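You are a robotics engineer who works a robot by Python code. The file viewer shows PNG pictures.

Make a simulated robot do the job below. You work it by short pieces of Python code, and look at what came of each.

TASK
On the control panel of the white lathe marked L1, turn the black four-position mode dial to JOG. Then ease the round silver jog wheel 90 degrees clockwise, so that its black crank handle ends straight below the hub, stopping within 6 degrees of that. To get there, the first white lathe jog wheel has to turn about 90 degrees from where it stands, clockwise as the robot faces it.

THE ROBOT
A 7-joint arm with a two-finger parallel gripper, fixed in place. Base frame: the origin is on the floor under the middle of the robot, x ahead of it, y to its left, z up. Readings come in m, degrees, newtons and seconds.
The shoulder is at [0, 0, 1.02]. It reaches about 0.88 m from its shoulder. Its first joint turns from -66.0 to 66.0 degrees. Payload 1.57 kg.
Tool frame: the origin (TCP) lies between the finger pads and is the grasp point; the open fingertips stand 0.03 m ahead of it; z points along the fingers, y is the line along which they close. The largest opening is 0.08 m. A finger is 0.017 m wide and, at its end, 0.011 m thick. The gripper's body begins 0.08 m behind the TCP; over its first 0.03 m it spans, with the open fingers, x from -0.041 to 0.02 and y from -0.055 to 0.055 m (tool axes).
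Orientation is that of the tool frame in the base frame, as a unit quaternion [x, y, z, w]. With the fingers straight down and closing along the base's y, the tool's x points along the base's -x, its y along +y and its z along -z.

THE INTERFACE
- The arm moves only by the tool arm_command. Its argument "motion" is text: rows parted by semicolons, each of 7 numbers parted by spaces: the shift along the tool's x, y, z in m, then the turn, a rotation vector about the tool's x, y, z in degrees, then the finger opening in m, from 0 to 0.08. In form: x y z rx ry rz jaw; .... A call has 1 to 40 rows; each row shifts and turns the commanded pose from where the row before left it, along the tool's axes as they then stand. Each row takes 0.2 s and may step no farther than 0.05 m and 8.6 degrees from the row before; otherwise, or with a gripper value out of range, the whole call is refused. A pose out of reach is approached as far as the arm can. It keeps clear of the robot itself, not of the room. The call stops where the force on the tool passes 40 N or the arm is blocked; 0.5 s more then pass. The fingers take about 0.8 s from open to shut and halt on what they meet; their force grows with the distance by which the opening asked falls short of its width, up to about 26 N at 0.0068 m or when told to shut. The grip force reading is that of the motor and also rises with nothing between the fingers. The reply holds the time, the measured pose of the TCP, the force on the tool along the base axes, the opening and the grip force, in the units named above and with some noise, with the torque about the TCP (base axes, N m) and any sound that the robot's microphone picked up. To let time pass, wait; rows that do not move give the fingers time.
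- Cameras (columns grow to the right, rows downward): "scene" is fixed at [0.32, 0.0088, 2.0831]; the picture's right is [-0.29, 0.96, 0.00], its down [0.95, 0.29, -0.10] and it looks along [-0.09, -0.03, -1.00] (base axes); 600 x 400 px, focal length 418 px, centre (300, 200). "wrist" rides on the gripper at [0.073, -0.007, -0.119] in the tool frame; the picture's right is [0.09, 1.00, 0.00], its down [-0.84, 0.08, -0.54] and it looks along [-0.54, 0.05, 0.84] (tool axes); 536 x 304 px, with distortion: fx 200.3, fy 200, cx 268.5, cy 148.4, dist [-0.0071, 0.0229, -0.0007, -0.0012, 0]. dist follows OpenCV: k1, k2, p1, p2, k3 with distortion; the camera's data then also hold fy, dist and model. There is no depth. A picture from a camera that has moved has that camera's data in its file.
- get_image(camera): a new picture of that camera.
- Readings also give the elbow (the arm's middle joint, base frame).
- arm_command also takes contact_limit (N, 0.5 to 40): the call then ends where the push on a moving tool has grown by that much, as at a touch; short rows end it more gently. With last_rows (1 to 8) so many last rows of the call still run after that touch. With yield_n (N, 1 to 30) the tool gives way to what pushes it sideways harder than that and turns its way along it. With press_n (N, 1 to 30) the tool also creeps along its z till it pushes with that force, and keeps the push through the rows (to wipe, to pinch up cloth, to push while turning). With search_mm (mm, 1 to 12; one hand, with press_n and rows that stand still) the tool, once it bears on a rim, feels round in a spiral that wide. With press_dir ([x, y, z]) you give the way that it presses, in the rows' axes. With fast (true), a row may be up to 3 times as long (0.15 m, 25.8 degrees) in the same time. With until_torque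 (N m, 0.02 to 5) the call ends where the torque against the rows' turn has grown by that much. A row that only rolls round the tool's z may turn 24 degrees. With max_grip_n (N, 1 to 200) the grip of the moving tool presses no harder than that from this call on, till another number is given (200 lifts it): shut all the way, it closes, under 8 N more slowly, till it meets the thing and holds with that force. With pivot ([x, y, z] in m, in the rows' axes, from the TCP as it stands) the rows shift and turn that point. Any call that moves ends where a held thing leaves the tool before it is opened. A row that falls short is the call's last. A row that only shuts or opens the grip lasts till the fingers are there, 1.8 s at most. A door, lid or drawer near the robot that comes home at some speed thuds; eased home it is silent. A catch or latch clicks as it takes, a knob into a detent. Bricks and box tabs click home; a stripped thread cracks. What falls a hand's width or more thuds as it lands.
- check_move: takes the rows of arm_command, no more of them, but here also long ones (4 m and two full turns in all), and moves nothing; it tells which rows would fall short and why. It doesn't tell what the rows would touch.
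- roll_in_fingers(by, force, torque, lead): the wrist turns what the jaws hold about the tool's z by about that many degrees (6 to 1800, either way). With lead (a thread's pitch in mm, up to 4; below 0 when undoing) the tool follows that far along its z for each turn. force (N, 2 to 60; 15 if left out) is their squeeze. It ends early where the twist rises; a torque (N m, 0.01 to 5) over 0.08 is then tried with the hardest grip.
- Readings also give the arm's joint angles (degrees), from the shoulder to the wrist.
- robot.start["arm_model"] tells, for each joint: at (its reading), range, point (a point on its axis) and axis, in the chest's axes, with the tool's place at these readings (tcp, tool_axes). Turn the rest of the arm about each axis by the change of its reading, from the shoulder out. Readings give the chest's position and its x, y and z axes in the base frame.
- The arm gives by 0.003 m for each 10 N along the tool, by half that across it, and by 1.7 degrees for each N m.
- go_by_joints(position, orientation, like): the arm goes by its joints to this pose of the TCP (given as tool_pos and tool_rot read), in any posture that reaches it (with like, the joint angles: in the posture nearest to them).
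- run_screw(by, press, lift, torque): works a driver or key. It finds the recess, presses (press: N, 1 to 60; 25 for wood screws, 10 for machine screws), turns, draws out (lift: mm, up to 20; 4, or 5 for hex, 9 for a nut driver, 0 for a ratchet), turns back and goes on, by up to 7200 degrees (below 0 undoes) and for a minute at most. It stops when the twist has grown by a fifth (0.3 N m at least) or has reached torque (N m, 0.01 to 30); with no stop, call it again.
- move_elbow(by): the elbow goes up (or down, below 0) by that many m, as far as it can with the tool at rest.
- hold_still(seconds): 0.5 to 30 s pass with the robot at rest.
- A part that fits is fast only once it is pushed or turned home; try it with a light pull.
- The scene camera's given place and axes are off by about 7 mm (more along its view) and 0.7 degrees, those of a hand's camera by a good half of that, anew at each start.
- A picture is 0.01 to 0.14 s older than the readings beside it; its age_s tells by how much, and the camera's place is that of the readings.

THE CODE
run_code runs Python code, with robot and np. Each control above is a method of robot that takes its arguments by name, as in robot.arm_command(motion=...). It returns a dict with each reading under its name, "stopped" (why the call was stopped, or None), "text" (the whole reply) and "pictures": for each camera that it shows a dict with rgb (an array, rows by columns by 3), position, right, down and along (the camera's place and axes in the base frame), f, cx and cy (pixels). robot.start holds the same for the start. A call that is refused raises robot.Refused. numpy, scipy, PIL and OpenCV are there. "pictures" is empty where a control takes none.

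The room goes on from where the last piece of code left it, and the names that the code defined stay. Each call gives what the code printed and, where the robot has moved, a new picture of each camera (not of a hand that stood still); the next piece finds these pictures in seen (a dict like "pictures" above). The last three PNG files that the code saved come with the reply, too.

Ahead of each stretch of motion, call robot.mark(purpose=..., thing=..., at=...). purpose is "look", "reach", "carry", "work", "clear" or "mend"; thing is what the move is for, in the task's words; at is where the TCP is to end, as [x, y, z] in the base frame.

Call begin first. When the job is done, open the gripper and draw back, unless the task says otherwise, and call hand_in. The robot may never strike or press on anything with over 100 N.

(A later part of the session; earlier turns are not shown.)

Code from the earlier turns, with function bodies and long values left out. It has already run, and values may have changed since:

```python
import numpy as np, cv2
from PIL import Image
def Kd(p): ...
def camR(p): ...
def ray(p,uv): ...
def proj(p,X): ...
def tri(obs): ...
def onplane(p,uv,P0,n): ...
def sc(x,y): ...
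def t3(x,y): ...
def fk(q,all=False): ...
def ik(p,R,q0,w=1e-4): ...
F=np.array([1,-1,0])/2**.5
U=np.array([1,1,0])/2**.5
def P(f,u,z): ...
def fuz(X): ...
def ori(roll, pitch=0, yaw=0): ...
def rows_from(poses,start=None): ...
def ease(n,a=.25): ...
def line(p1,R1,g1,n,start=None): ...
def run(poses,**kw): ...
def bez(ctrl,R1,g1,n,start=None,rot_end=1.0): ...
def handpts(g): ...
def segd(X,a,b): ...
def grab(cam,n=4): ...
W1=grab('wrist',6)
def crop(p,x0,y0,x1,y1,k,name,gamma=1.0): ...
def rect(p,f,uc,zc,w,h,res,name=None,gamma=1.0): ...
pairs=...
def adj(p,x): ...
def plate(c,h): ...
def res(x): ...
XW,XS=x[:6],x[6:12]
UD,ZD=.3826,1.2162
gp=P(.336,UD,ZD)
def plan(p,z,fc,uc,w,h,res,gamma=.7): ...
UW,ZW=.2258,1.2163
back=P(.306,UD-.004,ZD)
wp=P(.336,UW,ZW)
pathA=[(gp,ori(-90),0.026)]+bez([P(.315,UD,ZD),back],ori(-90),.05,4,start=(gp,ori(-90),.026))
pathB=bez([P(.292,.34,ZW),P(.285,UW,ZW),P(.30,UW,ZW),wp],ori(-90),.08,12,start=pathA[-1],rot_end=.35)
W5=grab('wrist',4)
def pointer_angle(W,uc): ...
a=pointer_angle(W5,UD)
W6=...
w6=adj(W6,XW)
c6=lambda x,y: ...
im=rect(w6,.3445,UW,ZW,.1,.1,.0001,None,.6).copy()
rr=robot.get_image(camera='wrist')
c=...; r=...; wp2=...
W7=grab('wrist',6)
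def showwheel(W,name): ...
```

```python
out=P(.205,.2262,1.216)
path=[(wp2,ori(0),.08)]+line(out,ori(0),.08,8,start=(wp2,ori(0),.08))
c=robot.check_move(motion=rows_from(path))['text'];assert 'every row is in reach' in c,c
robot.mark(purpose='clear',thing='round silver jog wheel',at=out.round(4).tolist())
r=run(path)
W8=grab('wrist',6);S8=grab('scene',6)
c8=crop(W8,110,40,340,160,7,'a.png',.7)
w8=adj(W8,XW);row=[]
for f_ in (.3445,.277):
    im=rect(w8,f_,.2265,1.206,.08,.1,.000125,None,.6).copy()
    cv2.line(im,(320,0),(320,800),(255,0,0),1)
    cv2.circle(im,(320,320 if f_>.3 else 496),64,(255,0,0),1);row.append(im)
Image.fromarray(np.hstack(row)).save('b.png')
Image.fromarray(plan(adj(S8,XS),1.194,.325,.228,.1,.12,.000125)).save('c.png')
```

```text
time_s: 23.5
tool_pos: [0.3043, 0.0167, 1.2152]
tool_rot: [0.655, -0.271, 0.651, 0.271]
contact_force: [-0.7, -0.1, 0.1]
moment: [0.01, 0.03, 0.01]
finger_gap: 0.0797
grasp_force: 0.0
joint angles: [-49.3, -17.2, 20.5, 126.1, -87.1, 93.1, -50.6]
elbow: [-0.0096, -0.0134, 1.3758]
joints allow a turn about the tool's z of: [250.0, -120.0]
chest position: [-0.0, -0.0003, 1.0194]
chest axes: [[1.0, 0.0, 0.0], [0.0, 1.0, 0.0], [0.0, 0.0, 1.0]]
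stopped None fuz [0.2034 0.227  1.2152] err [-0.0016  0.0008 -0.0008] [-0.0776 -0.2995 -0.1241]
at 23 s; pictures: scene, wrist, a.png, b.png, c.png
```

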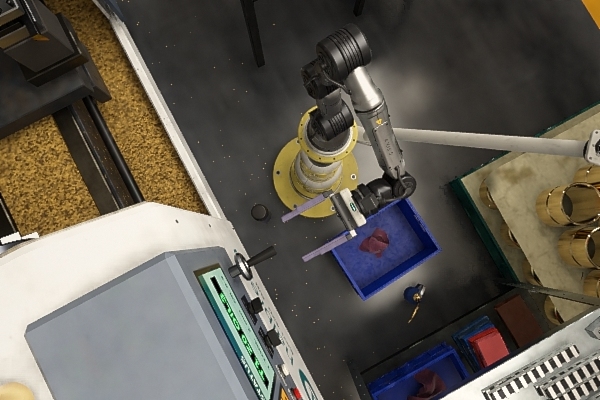

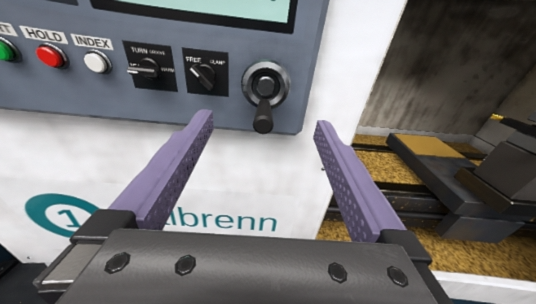

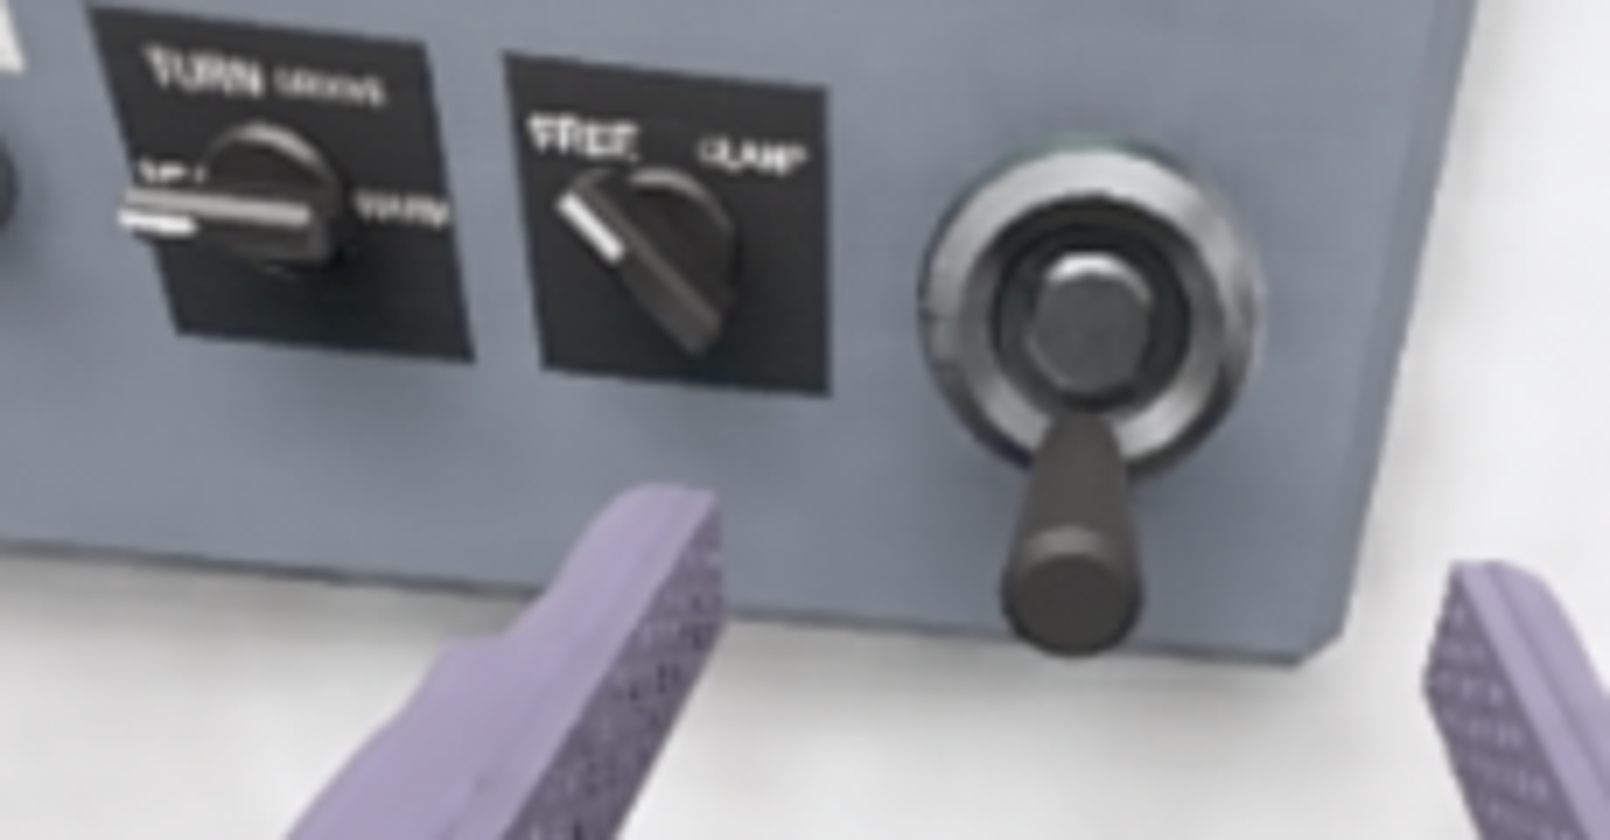

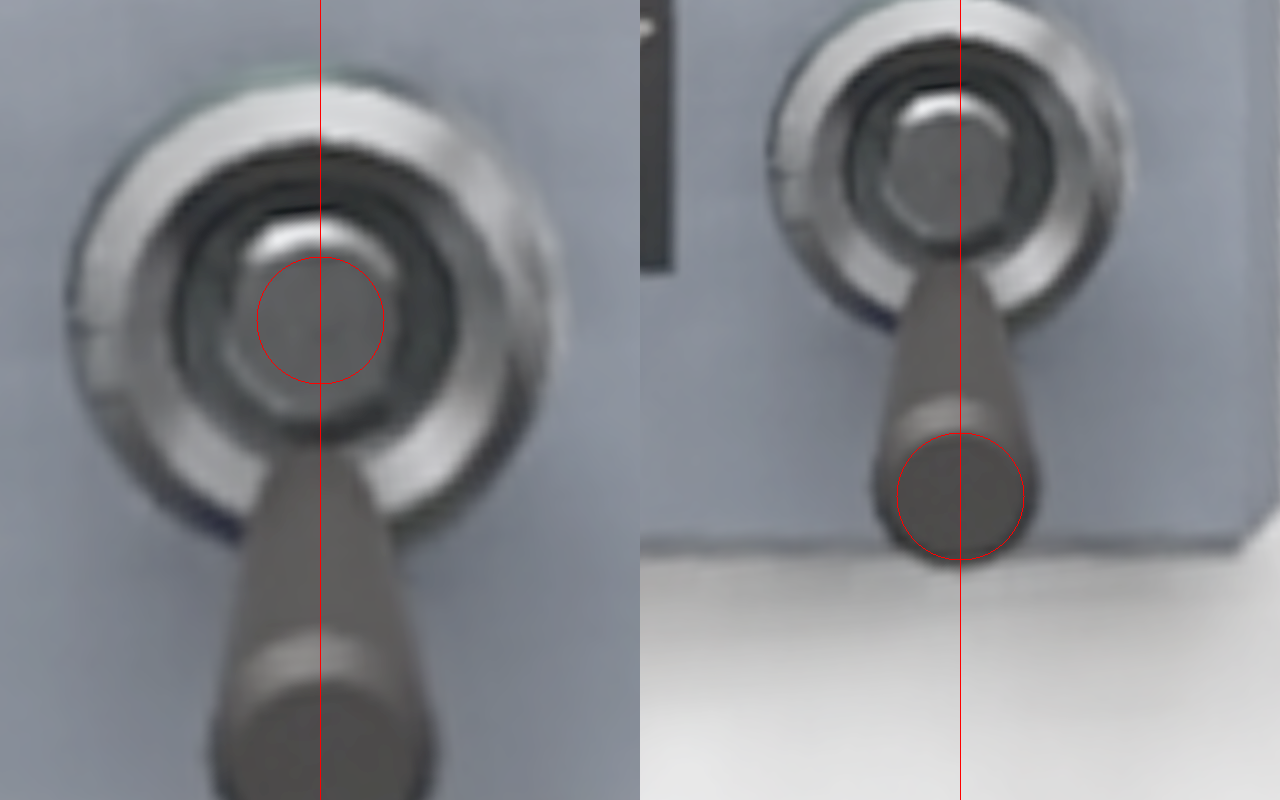

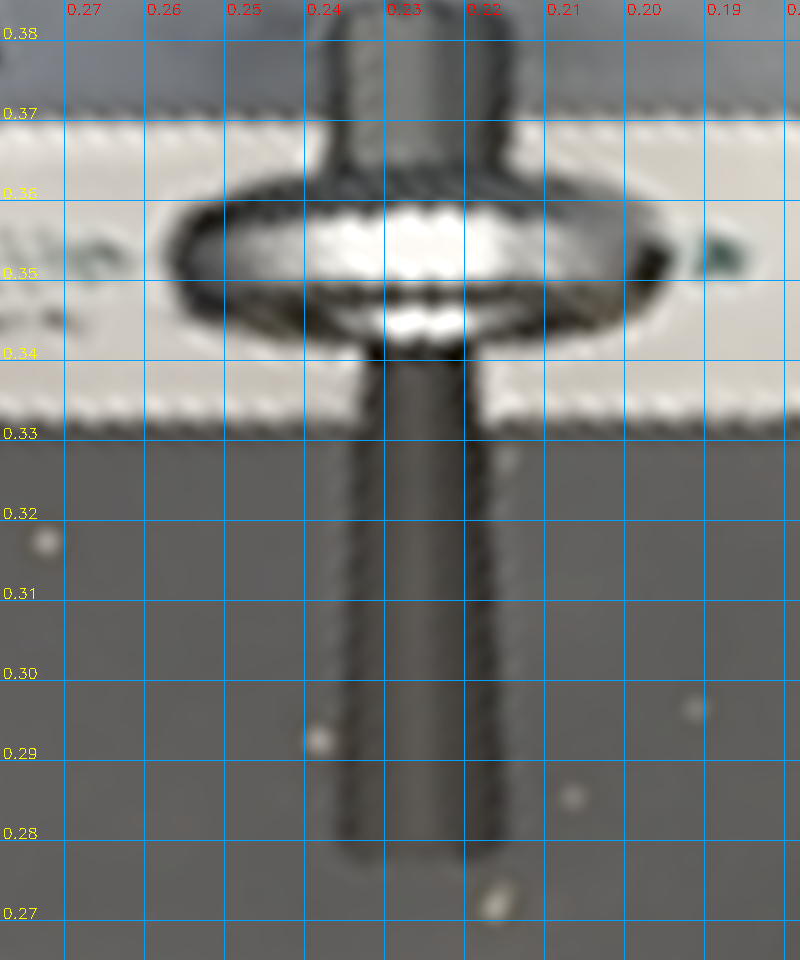

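Request:
hand_in()

```text
Handed in.
```

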